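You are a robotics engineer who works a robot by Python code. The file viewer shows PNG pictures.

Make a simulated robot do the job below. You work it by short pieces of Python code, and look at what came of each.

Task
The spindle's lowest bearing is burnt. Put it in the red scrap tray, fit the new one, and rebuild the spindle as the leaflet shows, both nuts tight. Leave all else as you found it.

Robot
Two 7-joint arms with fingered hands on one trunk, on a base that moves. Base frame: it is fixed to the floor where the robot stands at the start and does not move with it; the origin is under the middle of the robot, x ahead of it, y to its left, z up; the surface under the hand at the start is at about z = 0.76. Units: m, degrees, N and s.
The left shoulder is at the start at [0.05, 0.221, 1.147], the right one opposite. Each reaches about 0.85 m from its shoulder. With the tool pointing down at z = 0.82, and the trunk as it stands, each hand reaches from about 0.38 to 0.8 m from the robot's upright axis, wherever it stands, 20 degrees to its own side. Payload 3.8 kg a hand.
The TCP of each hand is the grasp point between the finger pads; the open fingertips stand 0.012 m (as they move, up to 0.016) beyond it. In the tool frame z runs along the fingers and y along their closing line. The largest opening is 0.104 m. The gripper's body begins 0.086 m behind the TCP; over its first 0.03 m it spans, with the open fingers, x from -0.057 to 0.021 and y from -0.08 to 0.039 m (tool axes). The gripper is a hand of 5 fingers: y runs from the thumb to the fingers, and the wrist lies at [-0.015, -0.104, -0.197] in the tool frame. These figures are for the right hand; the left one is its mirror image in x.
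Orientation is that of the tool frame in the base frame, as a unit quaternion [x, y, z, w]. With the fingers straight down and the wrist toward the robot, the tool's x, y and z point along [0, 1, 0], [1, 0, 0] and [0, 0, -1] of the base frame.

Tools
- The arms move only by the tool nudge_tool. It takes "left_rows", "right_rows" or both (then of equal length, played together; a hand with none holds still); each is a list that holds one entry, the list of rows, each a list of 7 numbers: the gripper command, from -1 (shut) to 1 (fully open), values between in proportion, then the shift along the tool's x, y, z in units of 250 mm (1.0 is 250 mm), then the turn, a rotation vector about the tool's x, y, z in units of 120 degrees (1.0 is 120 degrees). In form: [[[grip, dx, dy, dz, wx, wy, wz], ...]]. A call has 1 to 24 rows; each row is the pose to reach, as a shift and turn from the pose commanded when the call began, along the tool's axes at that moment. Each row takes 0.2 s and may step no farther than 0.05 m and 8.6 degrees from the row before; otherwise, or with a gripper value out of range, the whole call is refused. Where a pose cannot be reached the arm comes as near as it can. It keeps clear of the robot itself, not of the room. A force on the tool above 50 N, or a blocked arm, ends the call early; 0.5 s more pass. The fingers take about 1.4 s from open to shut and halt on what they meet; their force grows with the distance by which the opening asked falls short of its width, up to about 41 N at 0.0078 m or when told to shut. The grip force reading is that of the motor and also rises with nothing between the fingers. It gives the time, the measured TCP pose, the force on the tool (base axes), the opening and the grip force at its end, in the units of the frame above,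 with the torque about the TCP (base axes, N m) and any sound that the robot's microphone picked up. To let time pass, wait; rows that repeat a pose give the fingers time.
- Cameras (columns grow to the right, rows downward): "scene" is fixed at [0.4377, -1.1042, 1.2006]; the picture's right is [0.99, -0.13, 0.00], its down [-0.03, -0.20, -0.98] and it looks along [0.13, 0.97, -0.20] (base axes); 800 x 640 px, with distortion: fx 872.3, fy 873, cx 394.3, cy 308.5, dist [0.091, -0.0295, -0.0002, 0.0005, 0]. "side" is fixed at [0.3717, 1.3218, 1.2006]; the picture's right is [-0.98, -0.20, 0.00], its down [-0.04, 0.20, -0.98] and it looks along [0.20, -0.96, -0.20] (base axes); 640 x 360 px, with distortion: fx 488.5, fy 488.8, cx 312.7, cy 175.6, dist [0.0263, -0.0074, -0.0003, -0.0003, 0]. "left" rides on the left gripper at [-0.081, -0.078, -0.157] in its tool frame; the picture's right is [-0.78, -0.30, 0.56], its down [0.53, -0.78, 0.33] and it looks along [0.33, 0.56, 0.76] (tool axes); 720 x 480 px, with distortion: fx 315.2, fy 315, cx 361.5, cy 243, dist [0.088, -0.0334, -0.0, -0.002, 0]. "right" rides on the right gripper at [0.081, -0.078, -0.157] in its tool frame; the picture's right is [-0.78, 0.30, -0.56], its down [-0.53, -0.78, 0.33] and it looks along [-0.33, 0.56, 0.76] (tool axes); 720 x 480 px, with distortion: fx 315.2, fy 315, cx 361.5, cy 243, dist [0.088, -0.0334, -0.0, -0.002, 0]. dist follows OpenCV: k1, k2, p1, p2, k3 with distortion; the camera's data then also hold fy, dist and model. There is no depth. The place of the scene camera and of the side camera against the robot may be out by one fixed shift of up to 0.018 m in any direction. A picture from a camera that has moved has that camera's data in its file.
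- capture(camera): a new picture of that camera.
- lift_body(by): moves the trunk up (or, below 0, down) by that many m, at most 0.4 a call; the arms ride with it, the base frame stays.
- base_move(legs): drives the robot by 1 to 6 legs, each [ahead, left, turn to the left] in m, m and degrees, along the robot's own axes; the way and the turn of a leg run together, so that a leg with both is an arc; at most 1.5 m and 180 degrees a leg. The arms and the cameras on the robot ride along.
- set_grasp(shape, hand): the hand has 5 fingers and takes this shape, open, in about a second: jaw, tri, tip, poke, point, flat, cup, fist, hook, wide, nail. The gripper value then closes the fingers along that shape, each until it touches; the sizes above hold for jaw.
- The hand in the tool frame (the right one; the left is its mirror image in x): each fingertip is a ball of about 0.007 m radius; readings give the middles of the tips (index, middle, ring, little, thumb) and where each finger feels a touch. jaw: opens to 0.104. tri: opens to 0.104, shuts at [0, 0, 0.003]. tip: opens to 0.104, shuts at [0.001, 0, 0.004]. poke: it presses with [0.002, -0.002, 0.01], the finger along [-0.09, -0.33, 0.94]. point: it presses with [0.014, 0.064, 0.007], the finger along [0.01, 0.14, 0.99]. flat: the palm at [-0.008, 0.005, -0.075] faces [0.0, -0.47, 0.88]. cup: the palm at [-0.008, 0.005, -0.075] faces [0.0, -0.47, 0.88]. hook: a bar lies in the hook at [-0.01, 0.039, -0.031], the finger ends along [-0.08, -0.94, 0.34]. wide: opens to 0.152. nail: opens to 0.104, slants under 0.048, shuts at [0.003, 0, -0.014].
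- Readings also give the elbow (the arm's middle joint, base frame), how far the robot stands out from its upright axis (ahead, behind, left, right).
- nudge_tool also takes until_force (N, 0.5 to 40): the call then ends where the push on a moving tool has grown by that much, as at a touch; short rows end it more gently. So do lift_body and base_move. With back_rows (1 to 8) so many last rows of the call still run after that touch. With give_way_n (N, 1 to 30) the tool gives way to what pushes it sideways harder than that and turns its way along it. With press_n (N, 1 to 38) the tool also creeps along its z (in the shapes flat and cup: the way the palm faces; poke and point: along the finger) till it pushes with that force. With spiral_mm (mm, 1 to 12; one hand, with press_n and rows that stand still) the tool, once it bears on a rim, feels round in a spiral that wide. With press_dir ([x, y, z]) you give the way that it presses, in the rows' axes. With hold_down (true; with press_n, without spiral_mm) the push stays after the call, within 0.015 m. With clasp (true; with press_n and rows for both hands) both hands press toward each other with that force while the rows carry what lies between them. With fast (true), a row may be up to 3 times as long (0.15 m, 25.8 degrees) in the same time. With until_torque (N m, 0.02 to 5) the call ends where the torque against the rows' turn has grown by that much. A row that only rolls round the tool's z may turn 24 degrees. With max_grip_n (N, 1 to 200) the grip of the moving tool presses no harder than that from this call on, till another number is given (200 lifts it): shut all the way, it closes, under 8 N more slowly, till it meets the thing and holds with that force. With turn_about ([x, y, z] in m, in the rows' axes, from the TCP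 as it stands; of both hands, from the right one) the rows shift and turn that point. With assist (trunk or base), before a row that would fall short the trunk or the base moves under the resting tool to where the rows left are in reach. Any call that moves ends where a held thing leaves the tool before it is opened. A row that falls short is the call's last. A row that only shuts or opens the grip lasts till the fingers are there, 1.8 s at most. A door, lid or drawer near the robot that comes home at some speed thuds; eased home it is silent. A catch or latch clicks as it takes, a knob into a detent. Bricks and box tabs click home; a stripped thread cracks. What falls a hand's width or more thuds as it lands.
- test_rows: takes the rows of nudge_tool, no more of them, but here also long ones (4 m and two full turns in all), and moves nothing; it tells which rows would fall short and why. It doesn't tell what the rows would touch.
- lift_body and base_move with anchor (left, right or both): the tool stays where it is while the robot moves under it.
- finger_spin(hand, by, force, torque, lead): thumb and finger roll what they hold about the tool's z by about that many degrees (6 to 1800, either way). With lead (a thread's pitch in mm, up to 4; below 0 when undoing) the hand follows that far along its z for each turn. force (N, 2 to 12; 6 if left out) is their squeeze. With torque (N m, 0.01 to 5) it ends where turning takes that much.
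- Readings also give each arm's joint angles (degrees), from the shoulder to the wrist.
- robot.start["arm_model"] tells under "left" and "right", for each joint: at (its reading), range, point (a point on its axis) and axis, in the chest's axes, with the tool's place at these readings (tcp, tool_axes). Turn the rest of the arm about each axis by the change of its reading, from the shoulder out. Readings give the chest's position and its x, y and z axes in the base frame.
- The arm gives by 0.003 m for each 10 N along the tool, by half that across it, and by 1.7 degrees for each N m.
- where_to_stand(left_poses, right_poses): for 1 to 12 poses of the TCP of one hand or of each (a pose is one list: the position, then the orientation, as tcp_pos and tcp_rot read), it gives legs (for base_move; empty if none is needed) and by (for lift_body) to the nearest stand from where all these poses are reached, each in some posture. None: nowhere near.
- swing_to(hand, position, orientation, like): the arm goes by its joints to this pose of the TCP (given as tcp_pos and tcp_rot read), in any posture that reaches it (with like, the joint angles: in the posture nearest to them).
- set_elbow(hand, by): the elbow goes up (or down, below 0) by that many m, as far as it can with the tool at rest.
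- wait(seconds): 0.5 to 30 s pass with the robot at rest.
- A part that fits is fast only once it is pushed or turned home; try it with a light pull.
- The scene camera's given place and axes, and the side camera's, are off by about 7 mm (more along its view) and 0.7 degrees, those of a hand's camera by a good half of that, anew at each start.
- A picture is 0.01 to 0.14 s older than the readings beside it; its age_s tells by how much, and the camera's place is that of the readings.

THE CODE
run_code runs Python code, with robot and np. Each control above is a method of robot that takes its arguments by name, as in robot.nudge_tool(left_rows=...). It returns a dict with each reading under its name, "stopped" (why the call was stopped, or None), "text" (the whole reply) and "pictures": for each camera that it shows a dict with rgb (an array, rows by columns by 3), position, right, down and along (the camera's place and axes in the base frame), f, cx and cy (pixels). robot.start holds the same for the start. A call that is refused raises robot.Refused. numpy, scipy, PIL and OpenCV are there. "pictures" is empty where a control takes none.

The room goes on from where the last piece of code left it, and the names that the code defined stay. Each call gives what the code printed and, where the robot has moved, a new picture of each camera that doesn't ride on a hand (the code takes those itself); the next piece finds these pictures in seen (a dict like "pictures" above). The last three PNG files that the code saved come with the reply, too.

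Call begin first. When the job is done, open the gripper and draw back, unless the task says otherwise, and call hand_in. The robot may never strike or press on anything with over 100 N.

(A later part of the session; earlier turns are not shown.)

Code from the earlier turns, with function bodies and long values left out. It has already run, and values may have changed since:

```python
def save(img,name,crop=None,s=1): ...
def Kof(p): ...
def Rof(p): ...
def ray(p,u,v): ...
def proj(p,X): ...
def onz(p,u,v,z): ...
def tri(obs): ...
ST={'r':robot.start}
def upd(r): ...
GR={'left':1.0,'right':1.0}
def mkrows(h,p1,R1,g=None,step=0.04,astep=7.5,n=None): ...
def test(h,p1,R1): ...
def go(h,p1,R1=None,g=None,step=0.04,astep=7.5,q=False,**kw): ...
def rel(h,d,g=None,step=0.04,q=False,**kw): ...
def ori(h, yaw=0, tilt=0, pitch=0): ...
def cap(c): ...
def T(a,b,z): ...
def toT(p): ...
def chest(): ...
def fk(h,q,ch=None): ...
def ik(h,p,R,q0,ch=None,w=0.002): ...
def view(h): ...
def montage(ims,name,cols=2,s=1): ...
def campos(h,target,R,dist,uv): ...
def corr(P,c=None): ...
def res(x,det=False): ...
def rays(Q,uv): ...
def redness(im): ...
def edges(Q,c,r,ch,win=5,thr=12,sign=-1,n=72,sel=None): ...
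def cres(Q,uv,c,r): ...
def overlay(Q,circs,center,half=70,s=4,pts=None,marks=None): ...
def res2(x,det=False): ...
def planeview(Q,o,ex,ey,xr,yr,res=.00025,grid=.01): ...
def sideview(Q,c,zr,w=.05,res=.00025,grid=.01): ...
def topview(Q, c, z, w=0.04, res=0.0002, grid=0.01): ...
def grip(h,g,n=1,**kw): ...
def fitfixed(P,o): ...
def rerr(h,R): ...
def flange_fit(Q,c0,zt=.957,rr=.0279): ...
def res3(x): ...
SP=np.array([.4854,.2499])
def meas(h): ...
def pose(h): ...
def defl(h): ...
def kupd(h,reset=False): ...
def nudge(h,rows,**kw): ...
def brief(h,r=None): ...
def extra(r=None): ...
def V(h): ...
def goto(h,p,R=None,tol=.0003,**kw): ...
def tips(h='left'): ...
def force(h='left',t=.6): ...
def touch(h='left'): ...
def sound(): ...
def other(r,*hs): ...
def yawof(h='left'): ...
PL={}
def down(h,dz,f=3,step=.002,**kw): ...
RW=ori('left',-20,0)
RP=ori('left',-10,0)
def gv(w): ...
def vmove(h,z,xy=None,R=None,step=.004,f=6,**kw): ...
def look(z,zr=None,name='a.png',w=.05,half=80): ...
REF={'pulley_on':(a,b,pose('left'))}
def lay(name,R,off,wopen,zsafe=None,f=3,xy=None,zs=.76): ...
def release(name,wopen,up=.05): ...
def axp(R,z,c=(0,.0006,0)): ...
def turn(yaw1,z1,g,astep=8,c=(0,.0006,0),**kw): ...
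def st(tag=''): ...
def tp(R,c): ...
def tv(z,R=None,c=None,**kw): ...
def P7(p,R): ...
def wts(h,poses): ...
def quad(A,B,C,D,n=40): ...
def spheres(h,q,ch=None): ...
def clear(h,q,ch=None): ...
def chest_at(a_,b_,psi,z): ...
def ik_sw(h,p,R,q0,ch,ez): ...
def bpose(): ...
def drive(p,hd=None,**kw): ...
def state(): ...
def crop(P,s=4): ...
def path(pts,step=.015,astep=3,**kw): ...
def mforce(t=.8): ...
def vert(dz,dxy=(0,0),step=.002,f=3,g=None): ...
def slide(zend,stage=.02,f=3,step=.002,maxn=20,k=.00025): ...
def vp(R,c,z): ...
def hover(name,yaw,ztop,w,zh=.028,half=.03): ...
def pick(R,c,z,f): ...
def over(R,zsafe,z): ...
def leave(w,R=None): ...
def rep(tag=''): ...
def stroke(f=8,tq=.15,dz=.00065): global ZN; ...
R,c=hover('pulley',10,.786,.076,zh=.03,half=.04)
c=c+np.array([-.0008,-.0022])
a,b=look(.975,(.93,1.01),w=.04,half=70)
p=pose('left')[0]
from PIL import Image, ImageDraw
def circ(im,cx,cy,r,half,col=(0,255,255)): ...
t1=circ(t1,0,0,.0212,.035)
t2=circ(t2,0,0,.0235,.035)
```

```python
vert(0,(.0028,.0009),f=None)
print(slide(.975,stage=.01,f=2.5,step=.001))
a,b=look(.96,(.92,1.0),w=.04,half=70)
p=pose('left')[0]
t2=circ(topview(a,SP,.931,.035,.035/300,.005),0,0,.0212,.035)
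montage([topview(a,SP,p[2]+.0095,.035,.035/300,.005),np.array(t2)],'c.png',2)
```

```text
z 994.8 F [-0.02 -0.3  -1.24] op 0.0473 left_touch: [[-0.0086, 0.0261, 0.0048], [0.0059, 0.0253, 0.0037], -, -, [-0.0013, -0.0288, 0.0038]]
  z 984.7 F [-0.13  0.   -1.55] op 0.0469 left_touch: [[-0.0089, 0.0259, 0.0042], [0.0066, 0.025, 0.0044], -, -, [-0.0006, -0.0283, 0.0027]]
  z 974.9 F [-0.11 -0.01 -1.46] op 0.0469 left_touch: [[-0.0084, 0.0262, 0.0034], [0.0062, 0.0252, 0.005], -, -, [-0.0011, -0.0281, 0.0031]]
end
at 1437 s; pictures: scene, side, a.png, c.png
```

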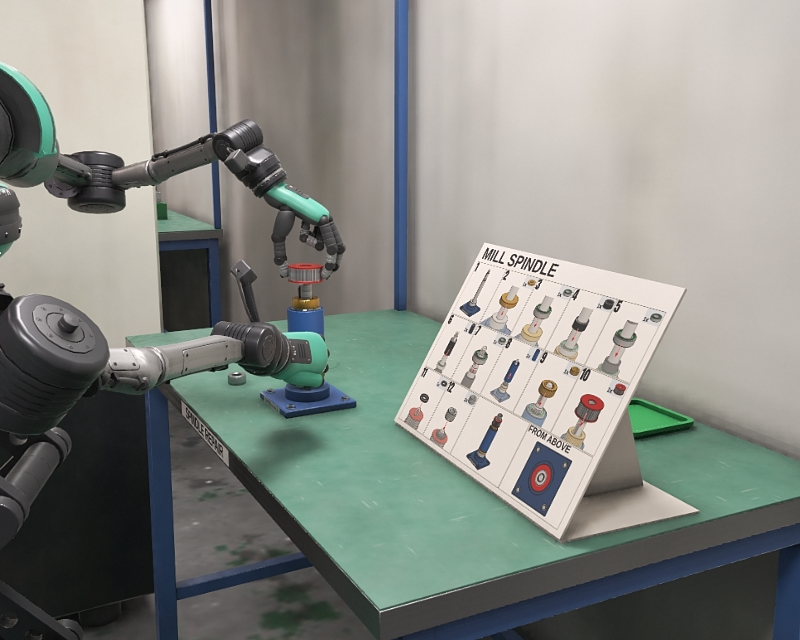

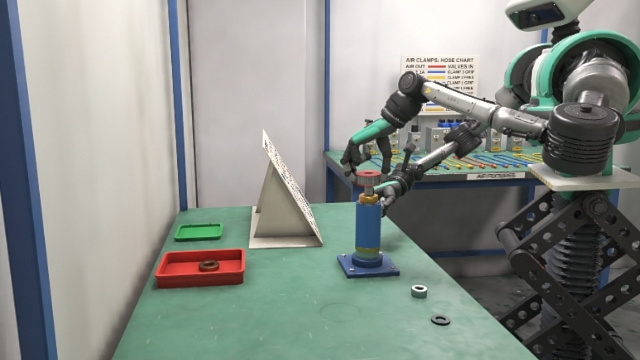

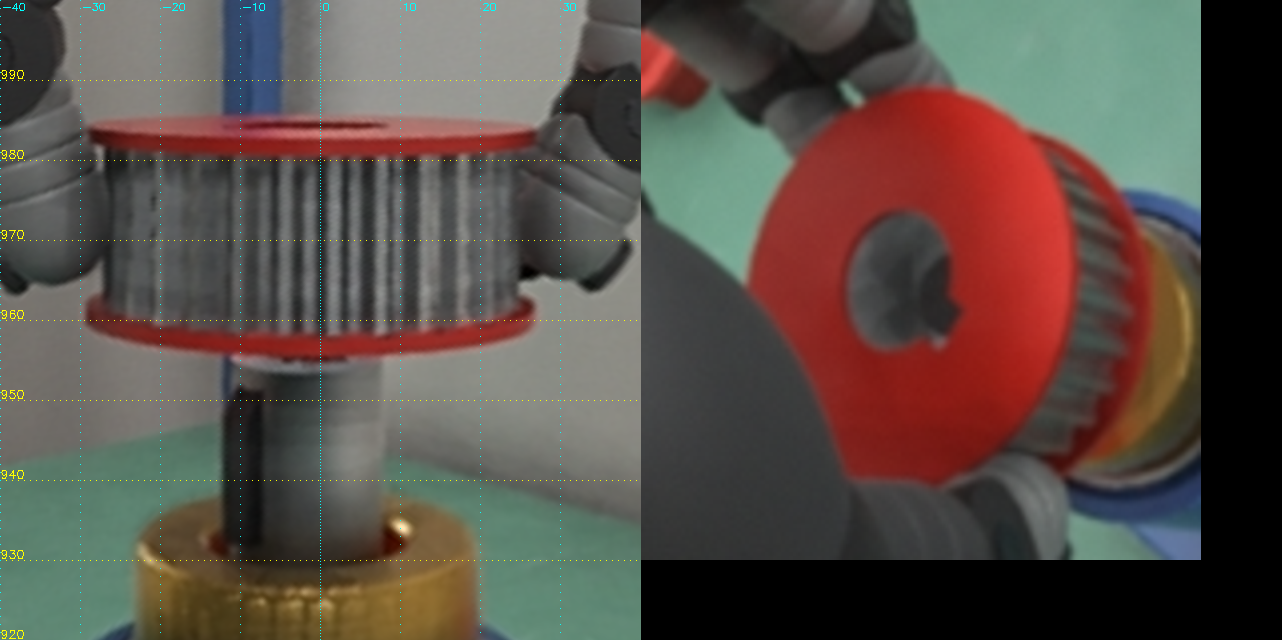

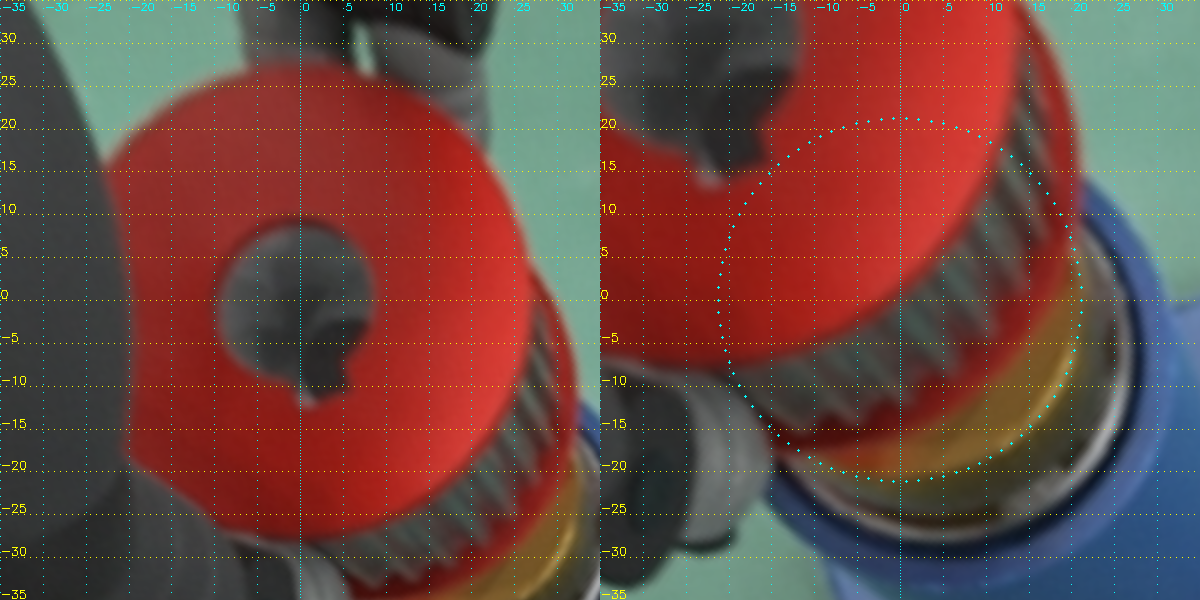

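```python
vert(0,(-.0003,-.0002),f=None)
print(slide(.950,stage=.009,f=3,step=.001))
a,b=look(.95,(.91,.99),w=.04,half=70)
```

```text
z 974.9 F [-0.03  0.19 -1.45] op 0.0469 left_touch: [[-0.0075, 0.0267, 0.0038], [0.0069, 0.0237, 0.0054], -, -, [-0.0013, -0.029, 0.0027]]
  z 965.9 F [ 1.98 -0.63 -0.67] op 0.0468 left_touch: [[-0.0082, 0.0269, 0.0037], [0.0066, 0.0246, 0.0038], -, -, [0.0004, -0.0286, 0.003]]
  z 957.0 F [-0.21 -0.51 -1.29] op 0.0468 left_touch: [[-0.0086, 0.025, 0.0041], [0.0074, 0.0253, 0.0038], -, -, [-0.0007, -0.0294, 0.0028]]
  z 950.0 F [-0.28 -0.23 -1.33] op 0.0468 left_touch: [[-0.008, 0.0245, 0.004], [0.0065, 0.025, 0.0031], -, -, [-0.0008, -0.0289, 0.0017]]
end
at 1448 s; pictures: scene, side, a.png
```

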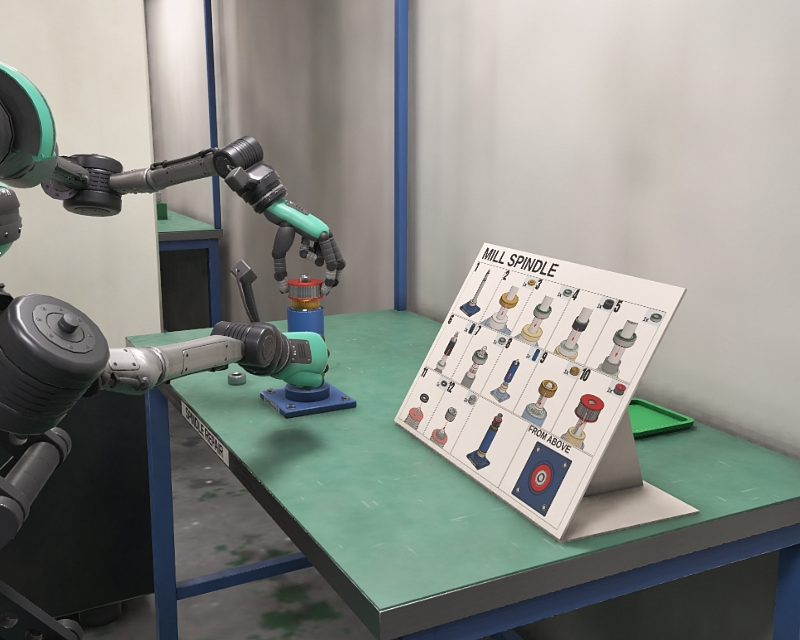

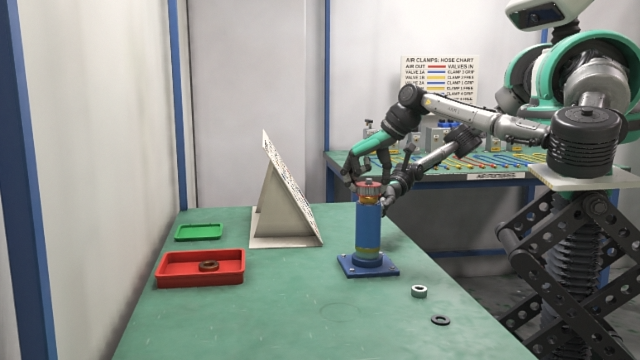

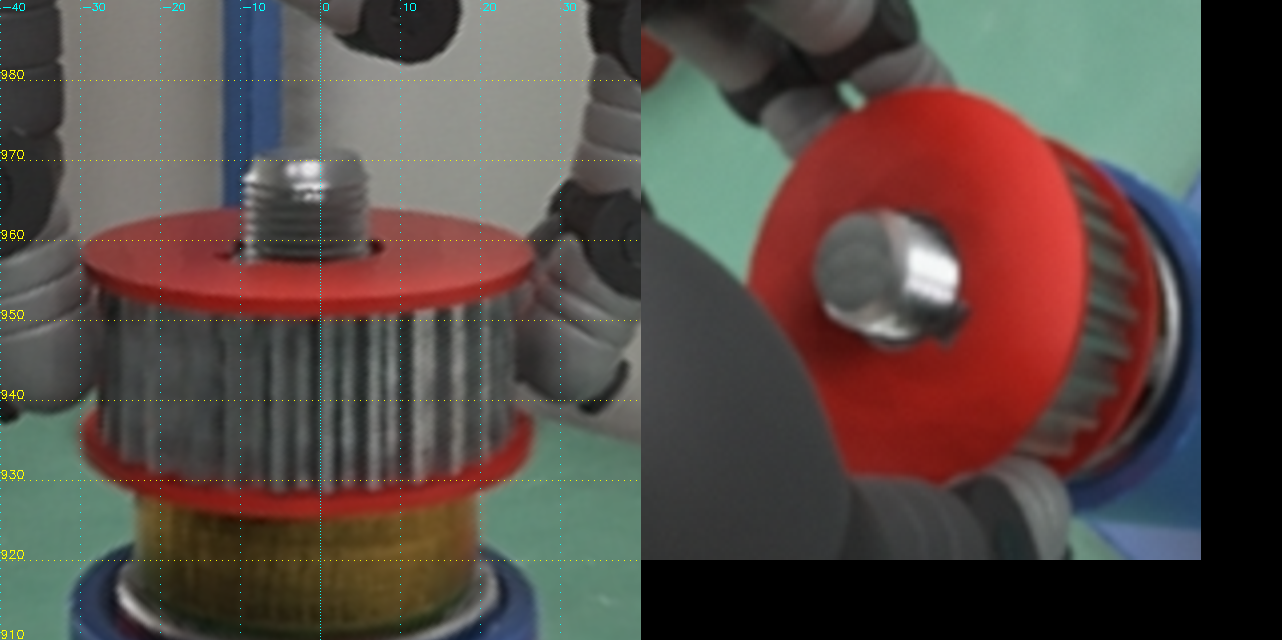

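```python
r=vert(-.005,step=.0007,f=4); rep('seat')
vert(-.0008,f=None); rep('press'); vert(.0008,f=None)
grip('left',gv(.076),2); rep('open')
b=V('right'); rb=REF['pulley_on'][1]
montage([sideview(b,SP,(.91,.99),.04,.08/640,.01),sideview(rb,SP,(.91,.99),.04,.08/640,.01)],'a.png',2)
```

```text
seat yaw -9.8 p [486.8 251.  948. ] F [0.2, 0.1, -0.2] M [0.01, 0.0, 0.0] op 0.0468 gf None stopped in row 8 (left hand): the force on the tool changed by as much as was asked; the commanded pose now lies on the row's line, as far along as the tool got []
press yaw -9.8 p [486.8 251.  947.2] F [-0.8, 0.2, 2.7] M [0.02, 0.0, 0.01] op 0.0469 gf None None []
open yaw -9.9 p [487.6 250.4 947.6] F [0.4, -0.4, 0.3] M [0.02, -0.02, 0.02] op 0.0768 gf None None []
at 1452 s; pictures: scene, side, a.png
```

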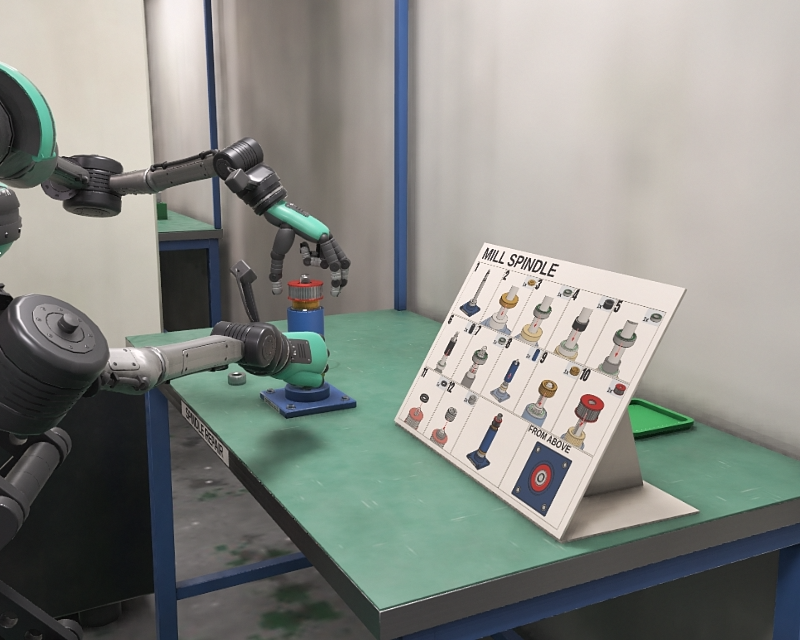

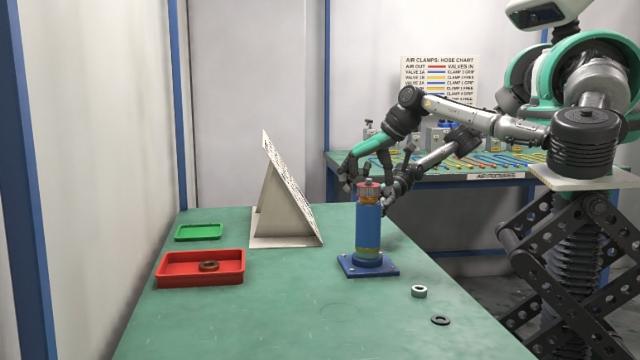

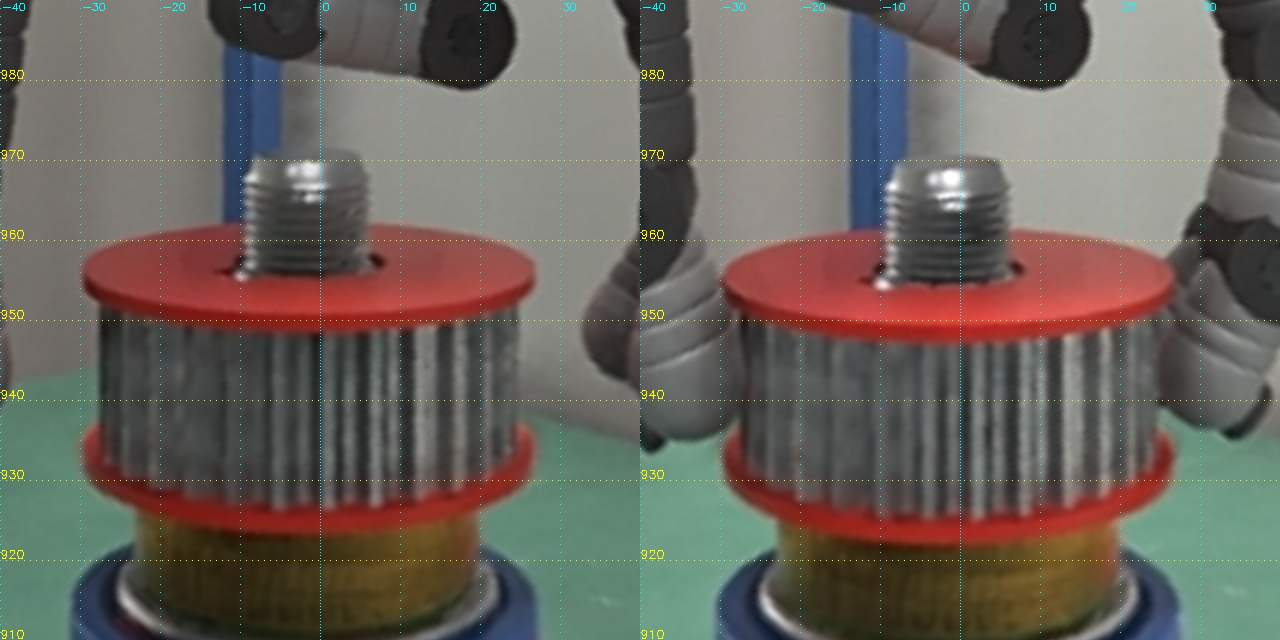

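```python
leave(.076)
print(list(REF.keys()), PL['washer'], RW.as_matrix())
go('left',[.40,.40,1.0],ori('left',0,0),step=.025,astep=5,q=True)
r=robot.set_grasp(shape='nail',hand='left'); other(r,'left'); GR['left']=1
grip('left',-.27,3); brief('left'); print(tips())
R=ori('left',0,0); CN=np.array([-.0015,-.0003,0])
c=(PL['washer'][0]+PL['washer'][1].apply(CN))[:2]
def np_(R,c,z): return np.array([*c,z])-R.apply(CN)*[1,1,0]
goto('left',np_(R,c,.83),R,step=.025)
goto('left',np_(R,c,.785),R,step=.008)
a=V('left'); montage([topview(a,c,.7645,.03,.03/300,.005),overlay(a,[],pose('left')[0],75,4)],'c.png',2)
print(ST['r']['left_joint angles'],ST['r']['left_fingertips'])
```

```text
L t=1456 cmd [ 484.4  249.4 1004.8] meas [ 483.7  248.4 1004.4] F [-0.5, -0.5, -0.7] M [0.02, -0.02, 0.01] open 0.0768 gf 0.0 stop: None
['pulley_on', 'pulley_up', 'lock_tight', 'lock_up', 'housing_on', 'housing_up', 'b3_on', 'b3_up', 'long_on', 'long_up', 'b2_on', 'b2_up', 'short_on', 'short_up', 'burnt_on', 'burnt_up'] (array([0.3315, 0.4794, 0.7557]), Rotation.from_matrix(array([[-0.0028,  1.    , -0.0042],
                            [ 1.    ,  0.0028,  0.0014],
                            [ 0.0014, -0.0042, -1.    ]]))) [[ 0.342   0.9397  0.    ]
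 [ 0.9397 -0.342   0.    ]
 [ 0.      0.     -1.    ]]
L t=1461 cmd [ 399.9  400.3 1000.5] meas [ 400.   400.3 1000.4] F [0.4, 0.0, -0.1] M [0.02, -0.03, 0.0] open 0.0375 gf 0.1 stop: None
[[0.4253 0.4001 1.0144]
 [0.3952 0.4091 1.0471]
 [0.3926 0.4246 1.0559]
 [0.3916 0.4365 1.0626]
 [0.3734 0.3993 1.0155]]
L t=1464 cmd [331.4 479.4 830.1] meas [331.3 479.4 830.2] F [-0.1, -0.2, 0.1] M [-0.01, -0.02, 0.0] open 0.0375 gf 0.0 stop: None
L t=1466 cmd [331.5 479.4 785. ] meas [332.2 478.7 785.3] F [-0.5, 0.2, 0.0] M [0.01, 0.0, 0.0] open 0.0375 gf 0.0 stop: None
[52.6, 106.4, -93.8, 113.9, 40.3, -9.7, 49.0] [[-0.0002, 0.0255, -0.0138], [0.0089, -0.0044, -0.0466], [0.0245, -0.007, -0.0554], [0.0364, -0.0079, -0.062], [-0.001, -0.0264, -0.0152]]
at 1466 s; pictures: scene, side, c.png
```

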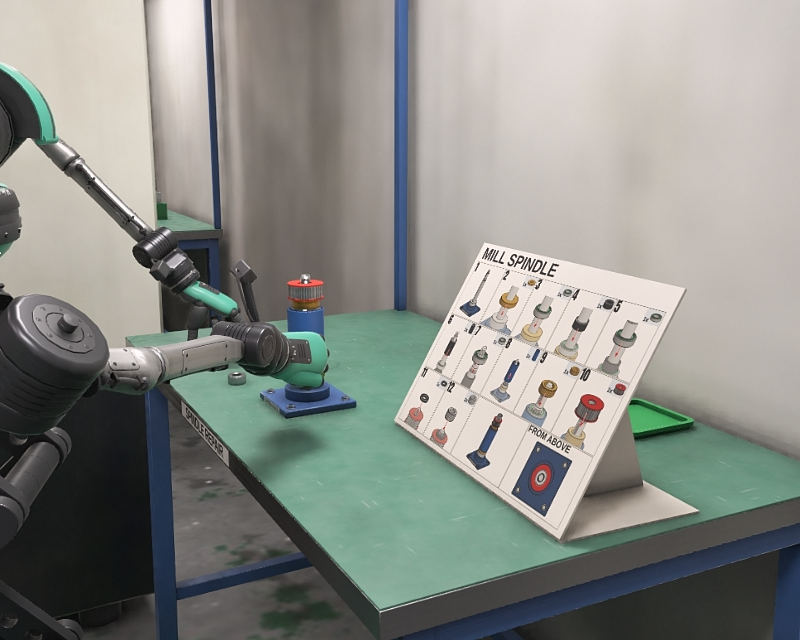

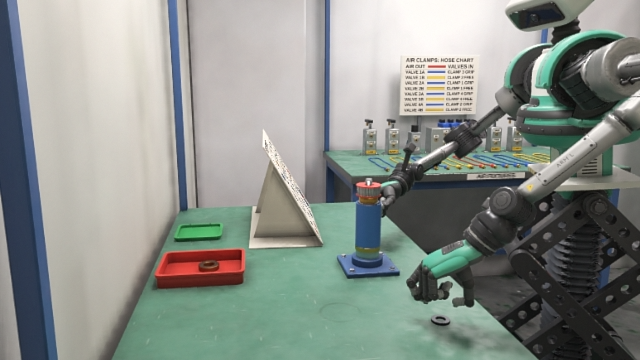

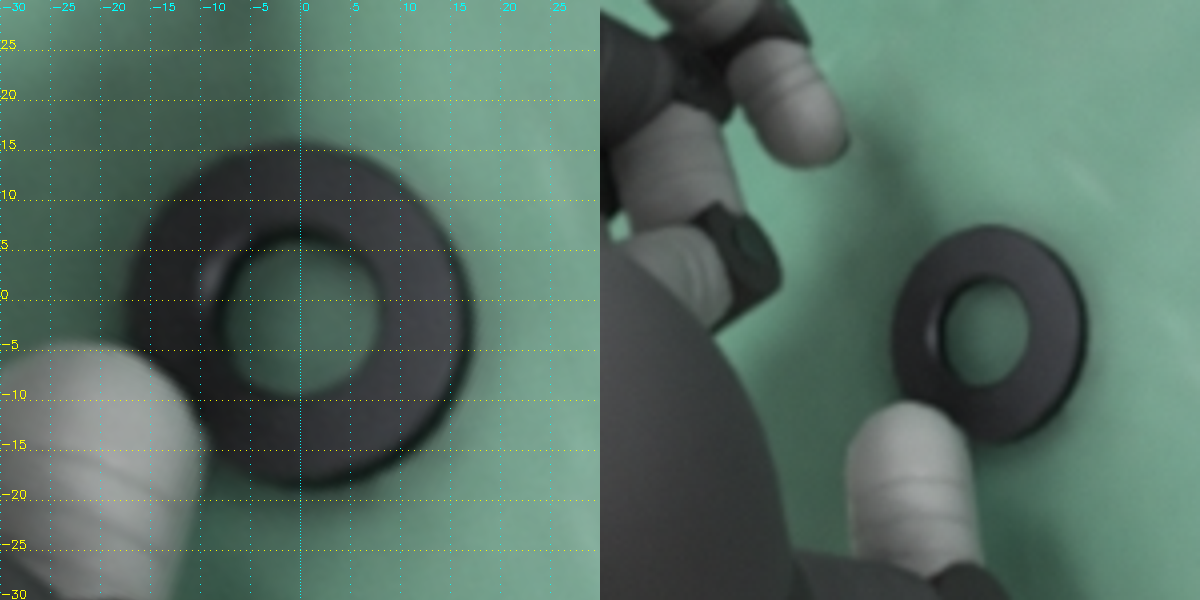

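```python
c=c+np.array([-.0009,.0006]); CN=np.array([-.0011,-.0004,0])
grip('left',-.18,2)
goto('left',np_(R,c,.765),R,step=.005)
vmove('left',.757,np_(R,c,0)[:2],R,step=.001,f=2)
a=V('left'); p=pose('left')[0]
montage([topview(a,c,.7645,.03,.03/300,.005),overlay(a,[],pose('left')[0],75,4)],'c.png',2)
print(tips(),c,ST['r']['left_fingertips'])
```

```text
L t=1468 cmd [330.7 479.6 765. ] meas [332.2 480.1 764.6] F [-0.2, -0.6, 0.3] M [-0.03, 0.02, 0.04] open 0.0424 gf 0.1 stop: None
L t=1470 cmd [330.8 479.7 757. ] meas [331.4 480.  756.9] F [0.4, -0.2, 0.0] M [-0.02, 0.02, 0.03] open 0.0424 gf 0.1 stop: None
[[0.3586 0.4791 0.772 ]
 [0.3264 0.4886 0.8036]
 [0.3239 0.5042 0.8124]
 [0.323  0.5161 0.819 ]
 [0.3019 0.4789 0.7727]] [0.3303 0.4785] [[-0.0006, 0.0278, -0.015], [0.0089, -0.0044, -0.0466], [0.0245, -0.007, -0.0554], [0.0364, -0.0079, -0.062], [-0.0008, -0.0289, -0.0157]]
at 1471 s; pictures: scene, side, c.png
```

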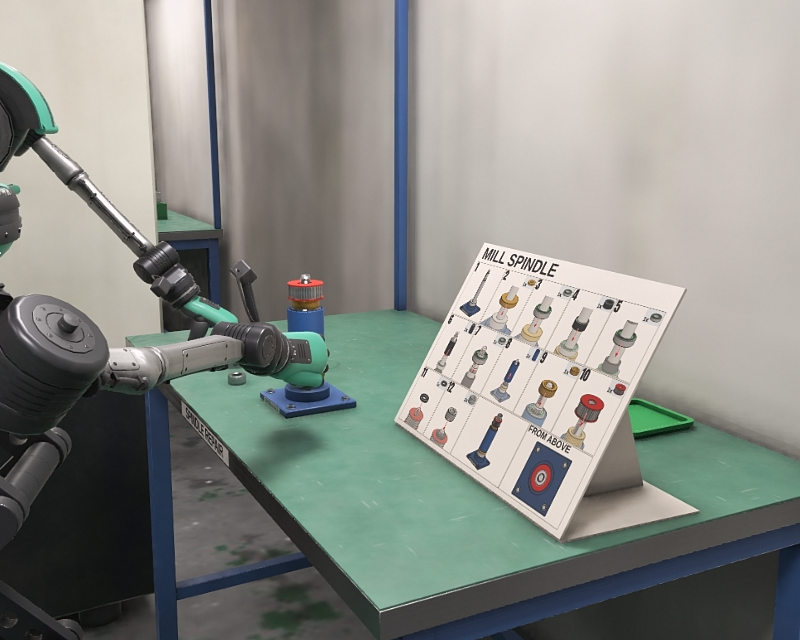

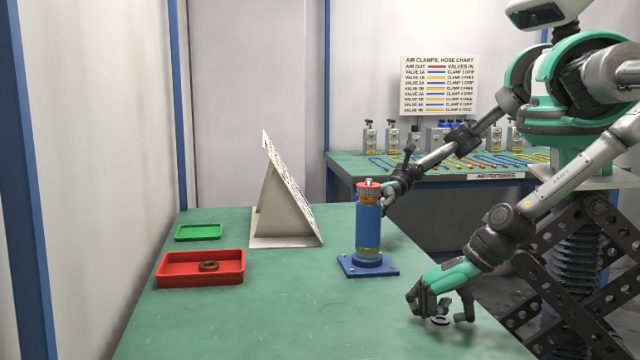

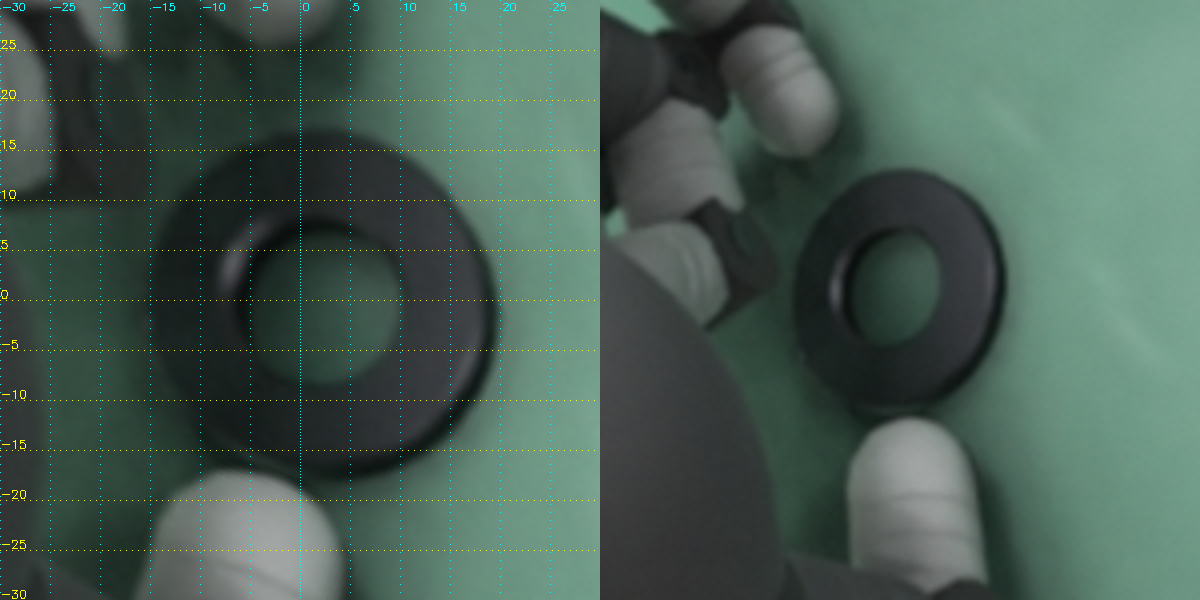

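```python
vert(0,(0,-.0016),f=None)
r=vert(-.008,step=.0007,f=2); rep('touch')
def tipview():
    a=V('left'); p,R_=pose('left'); T_=np.array(ST['r']['left_fingertips'])[[0,4]]; W=p+R_.apply(T_); m=W.mean(0)
    t=topview(a,m[:2],m[2],.04,.04/300,.005)
    for w in W: t=circ(t,-(w[1]-m[1]),w[0]-m[0],.007,.04)
    zt=m[2]-.0075+.0045
    t2=circ(topview(a,m[:2],zt,.04,.04/300,.005),0,0,.0166,.04)
    montage([np.array(t),np.array(t2)],'c.png',2); print(W,m,zt); return a
a=tipview()
```

```text
touch yaw -0.1 p [330.4 478.4 753.9] F [-0.3, 0.6, 1.0] M [-0.01, -0.04, 0.01] op 0.0427 gf None stopped in row 8 (left hand): the force on the tool changed by as much as was asked; the commanded pose now lies on the row's line, as far along as the tool got []
[[0.3582 0.4778 0.7689]
 [0.3015 0.4777 0.7696]] [0.3299 0.4777 0.7693] 0.7662517362658
at 1473 s; pictures: scene, side, c.png
```

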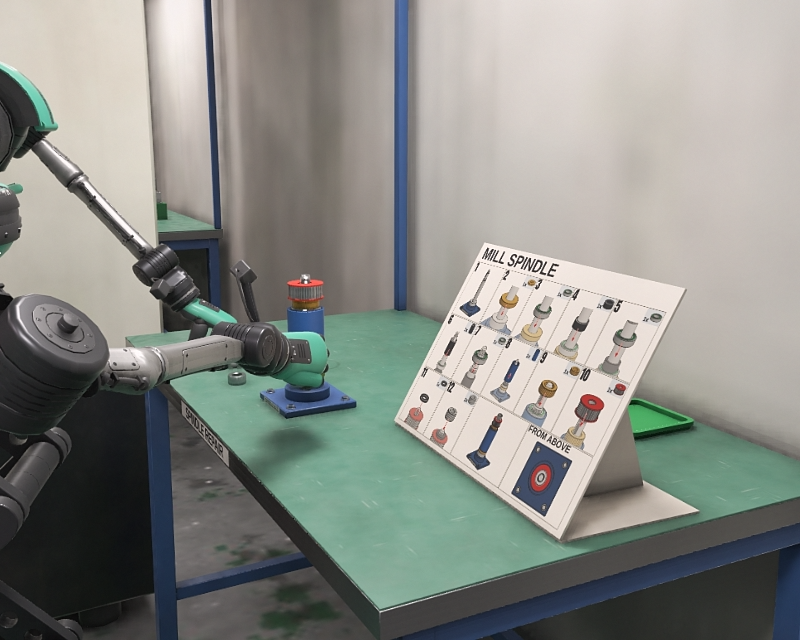

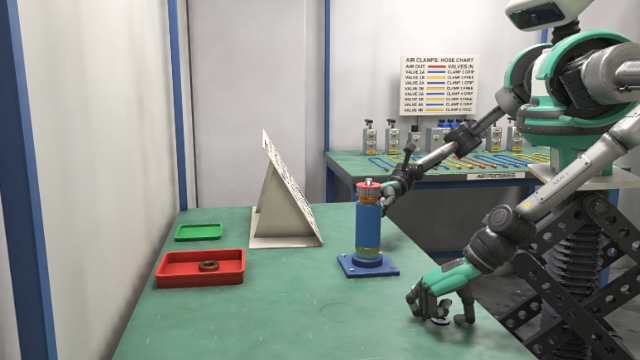

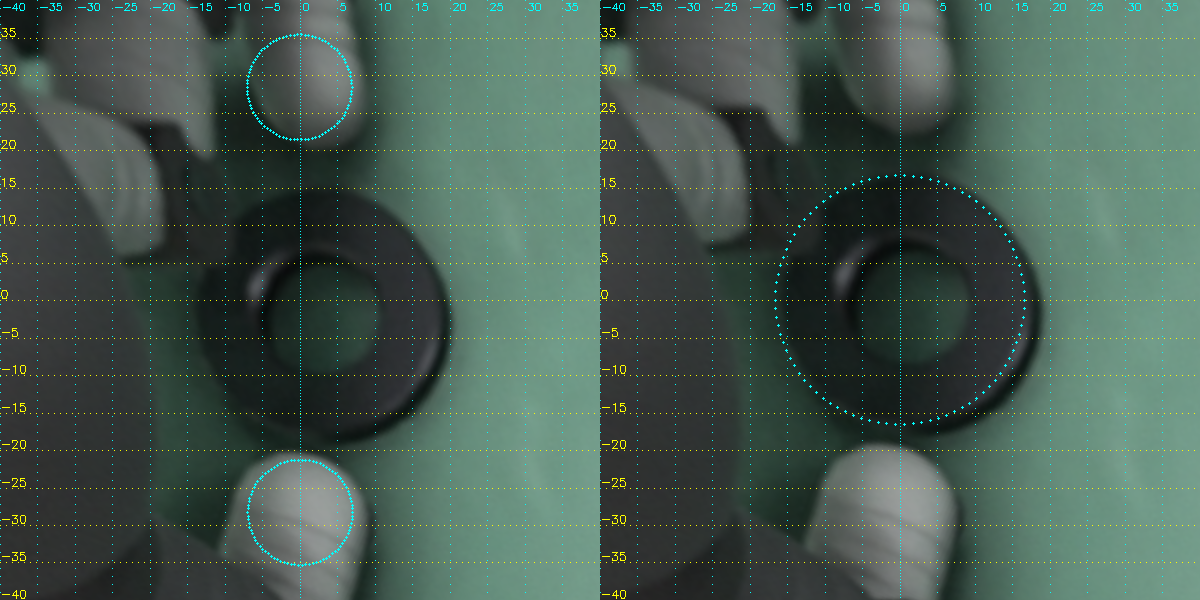

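```python
nudge('left',[[GR['left'],0,0,0,0,0,0]]*3,press_n=3); rep('press')
nudge('left',[[-1,0,0,0,0,0,0]]*4,press_n=3,max_grip_n=5); rep('shut'); print(touch(),ST['r']['left_grasp_force'])
vert(.012,step=.002,f=None); rep('lift'); print(touch(),ST['r']['left_grasp_force'])
a=V('left'); p=pose('left')[0]
s=V('side')
montage([topview(a,p[:2],p[2]+.012,.03,.03/300,.005),overlay(a,[],p+[0,0,.012],75,4),overlay(s,[],p+[0,0,.012],37,8)],'c.png',3)
```

```text
press yaw -0.2 p [331.1 478.  752.2] F [0.5, -0.9, 2.9] M [-0.01, -0.07, -0.04] op 0.042 gf None None []
shut yaw -0.1 p [328.4 479.1 751.6] F [-2.0, 0.6, 4.4] M [-0.03, -0.03, 0.0] op 0.0276 gf None None []
left_touch: [[-0.0009, 0.0153, -0.0083], -, -, -, [-0.0015, -0.0166, -0.0107]] 5.0
lift yaw -0.1 p [328.7 479.5 765.3] F [0.1, 0.6, -0.4] M [-0.02, 0.04, -0.01] op 0.0268 gf None None []
left_touch: [[0.0008, 0.0164, -0.0086], -, -, -, [-0.0007, -0.0167, -0.0072]] 4.8
at 1477 s; pictures: scene, side, c.png
```

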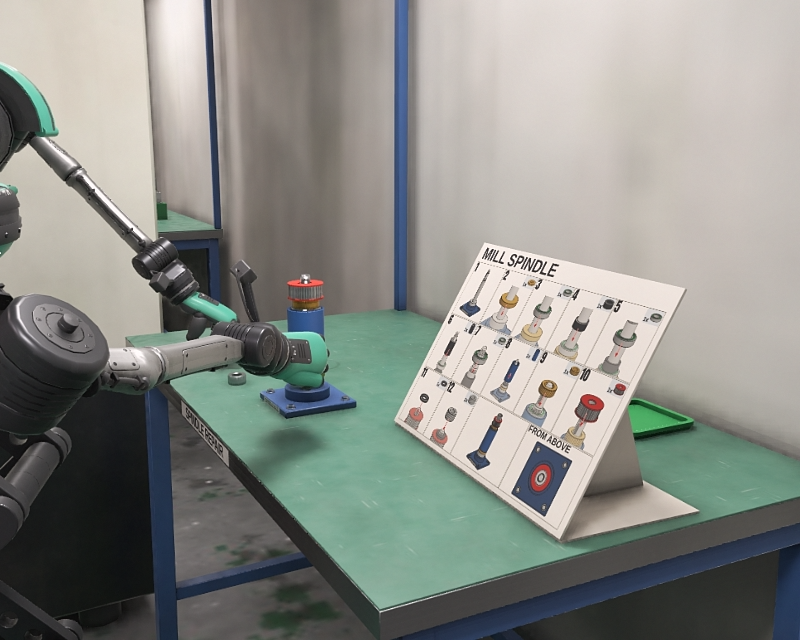

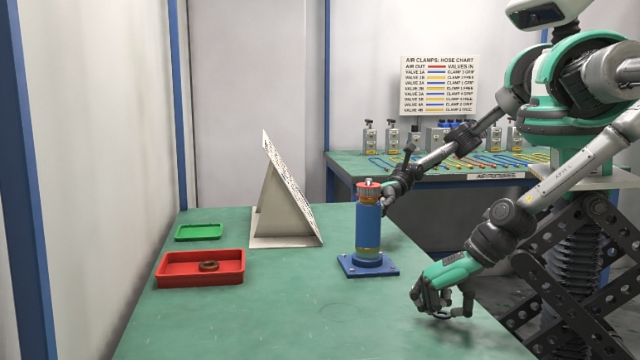

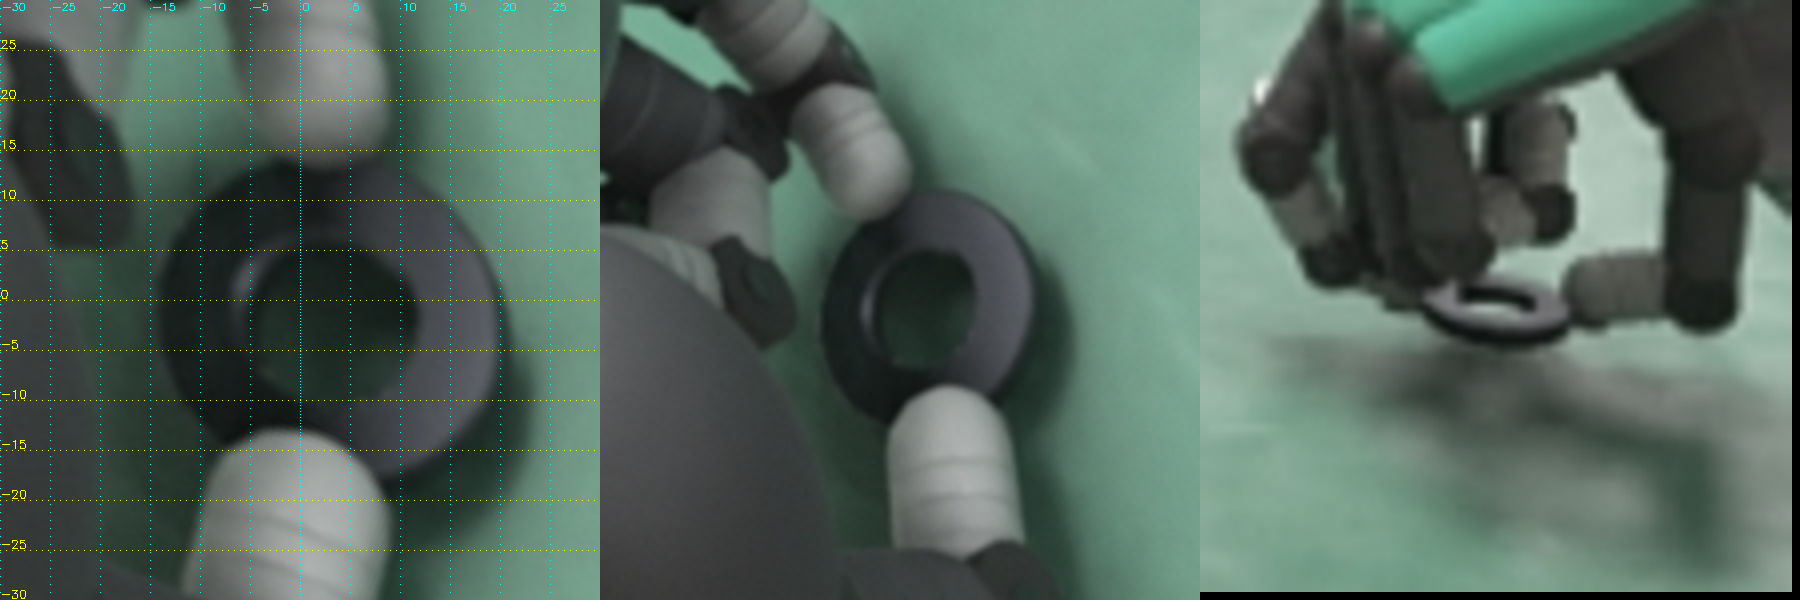

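```python
r=robot.wait(seconds=3); other(r,'left'); print(touch(),r['left_opening'],r['left_grasp_force'],r['left_fingertips'])
a=V('left'); p=pose('left')[0]
s=V('side')
montage([topview(a,p[:2],p[2]+.009,.03,.03/300,.005),overlay(a,[],p+[0,0,.012],75,4),overlay(s,[],p+[0,0,.012],37,8)],'c.png',3)
```

```text
left_touch: [[-0.0003, 0.0162, -0.0082], -, -, -, [0.0004, -0.0167, -0.0084]] 0.0268 4.9 [[-0.002, 0.02, -0.0126], [0.0089, -0.003, -0.0574], [0.0248, -0.0061, -0.0628], [0.0371, -0.0065, -0.0687], [-0.0016, -0.0234, -0.0147]]
at 1480 s; pictures: scene, side, c.png
```

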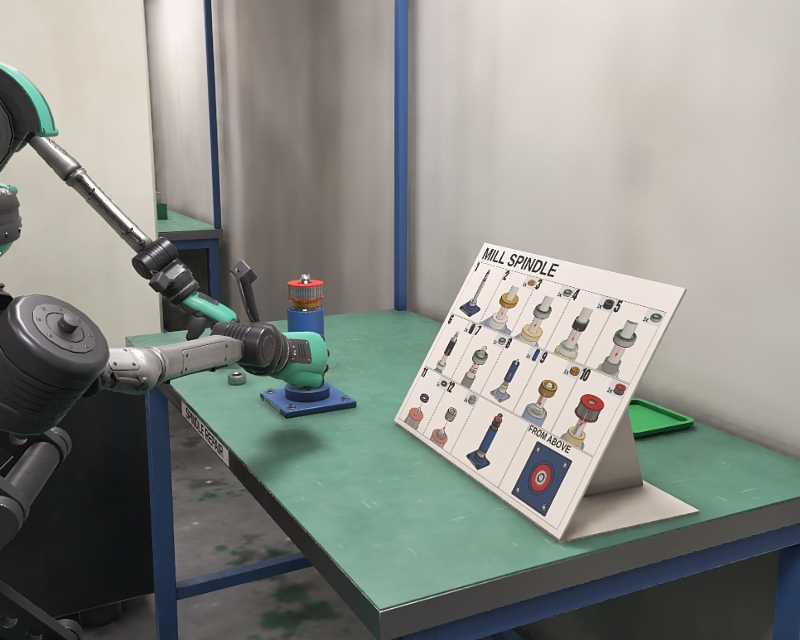

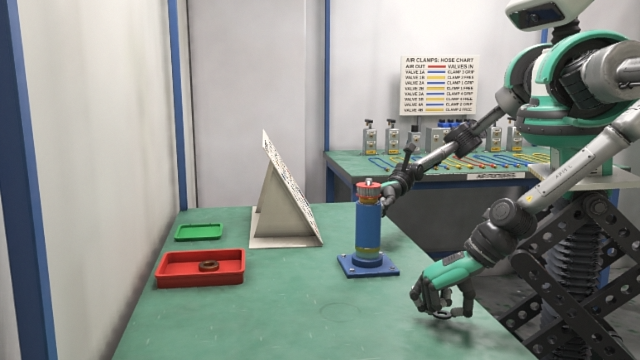

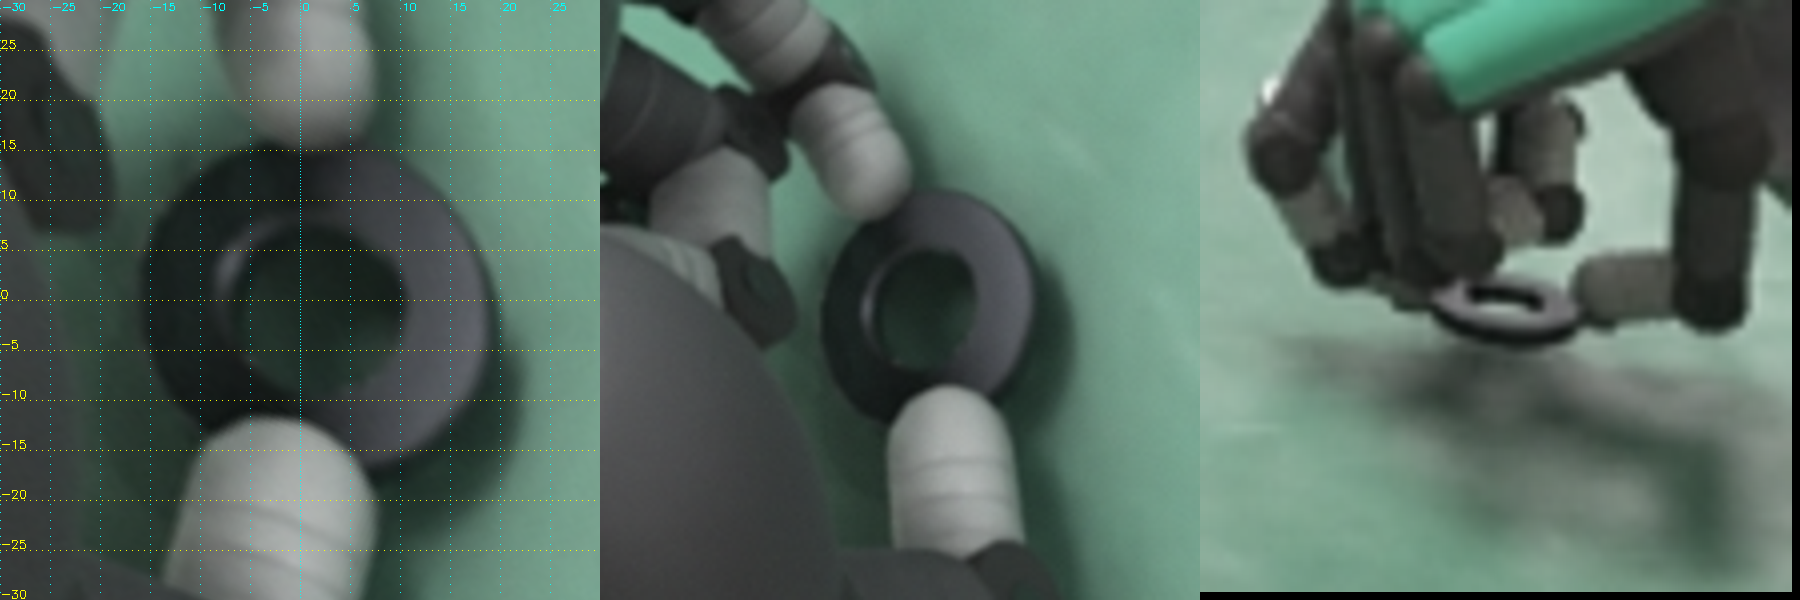

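```python
CW=(-.001,-.0005,0)
go('left',[.335,.475,.80],None,step=.005,q=True)
go('left',[.42,.41,.85],ori('left',-10,0),step=.012,astep=2,q=True); print(touch())
go('left',[.44,.39,.985],RW,step=.012,astep=2,q=True); print(touch())
go('left',axp(RW,.985,CW),RW,step=.012,astep=2,q=True); print(touch())
goto('left',axp(RW,.972,CW),RW,step=.003)
print(ST['r']['left_joint angles'])
a,b=look(.975,(.945,1.005),w=.03,half=70)
p=pose('left')[0]
montage([topview(a,SP,p[2]+.0105,.035,.035/300,.005),np.array(circ(topview(a,SP,.957,.035,.035/300,.005),0,0,.028,.035))],'c.png',2)
```

```text
left_touch: [[0.0007, 0.0158, -0.0081], -, -, -, [0.0007, -0.017, -0.0077]]
left_touch: [[0.0008, 0.0162, -0.0078], -, -, -, [0.0016, -0.0171, -0.0066]]
left_touch: [[0.0008, 0.0155, -0.0085], -, -, -, [0.0014, -0.0172, -0.0069]]
L t=1492 cmd [486.4 250.8 972.2] meas [486.9 251.2 972.9] F [0.7, -0.5, 0.4] M [-0.04, -0.02, 0.01] open 0.0265 gf 5.4 stop: None
   | left_touch: [[0.0016, 0.0157, -0.0076], -, -, -, [0.0012, -0.0182, -0.0065]]
[54.1, 74.9, -47.4, 120.9, 67.7, -62.2, 24.4]
at 1492 s; pictures: scene, side, a.png, c.png
```

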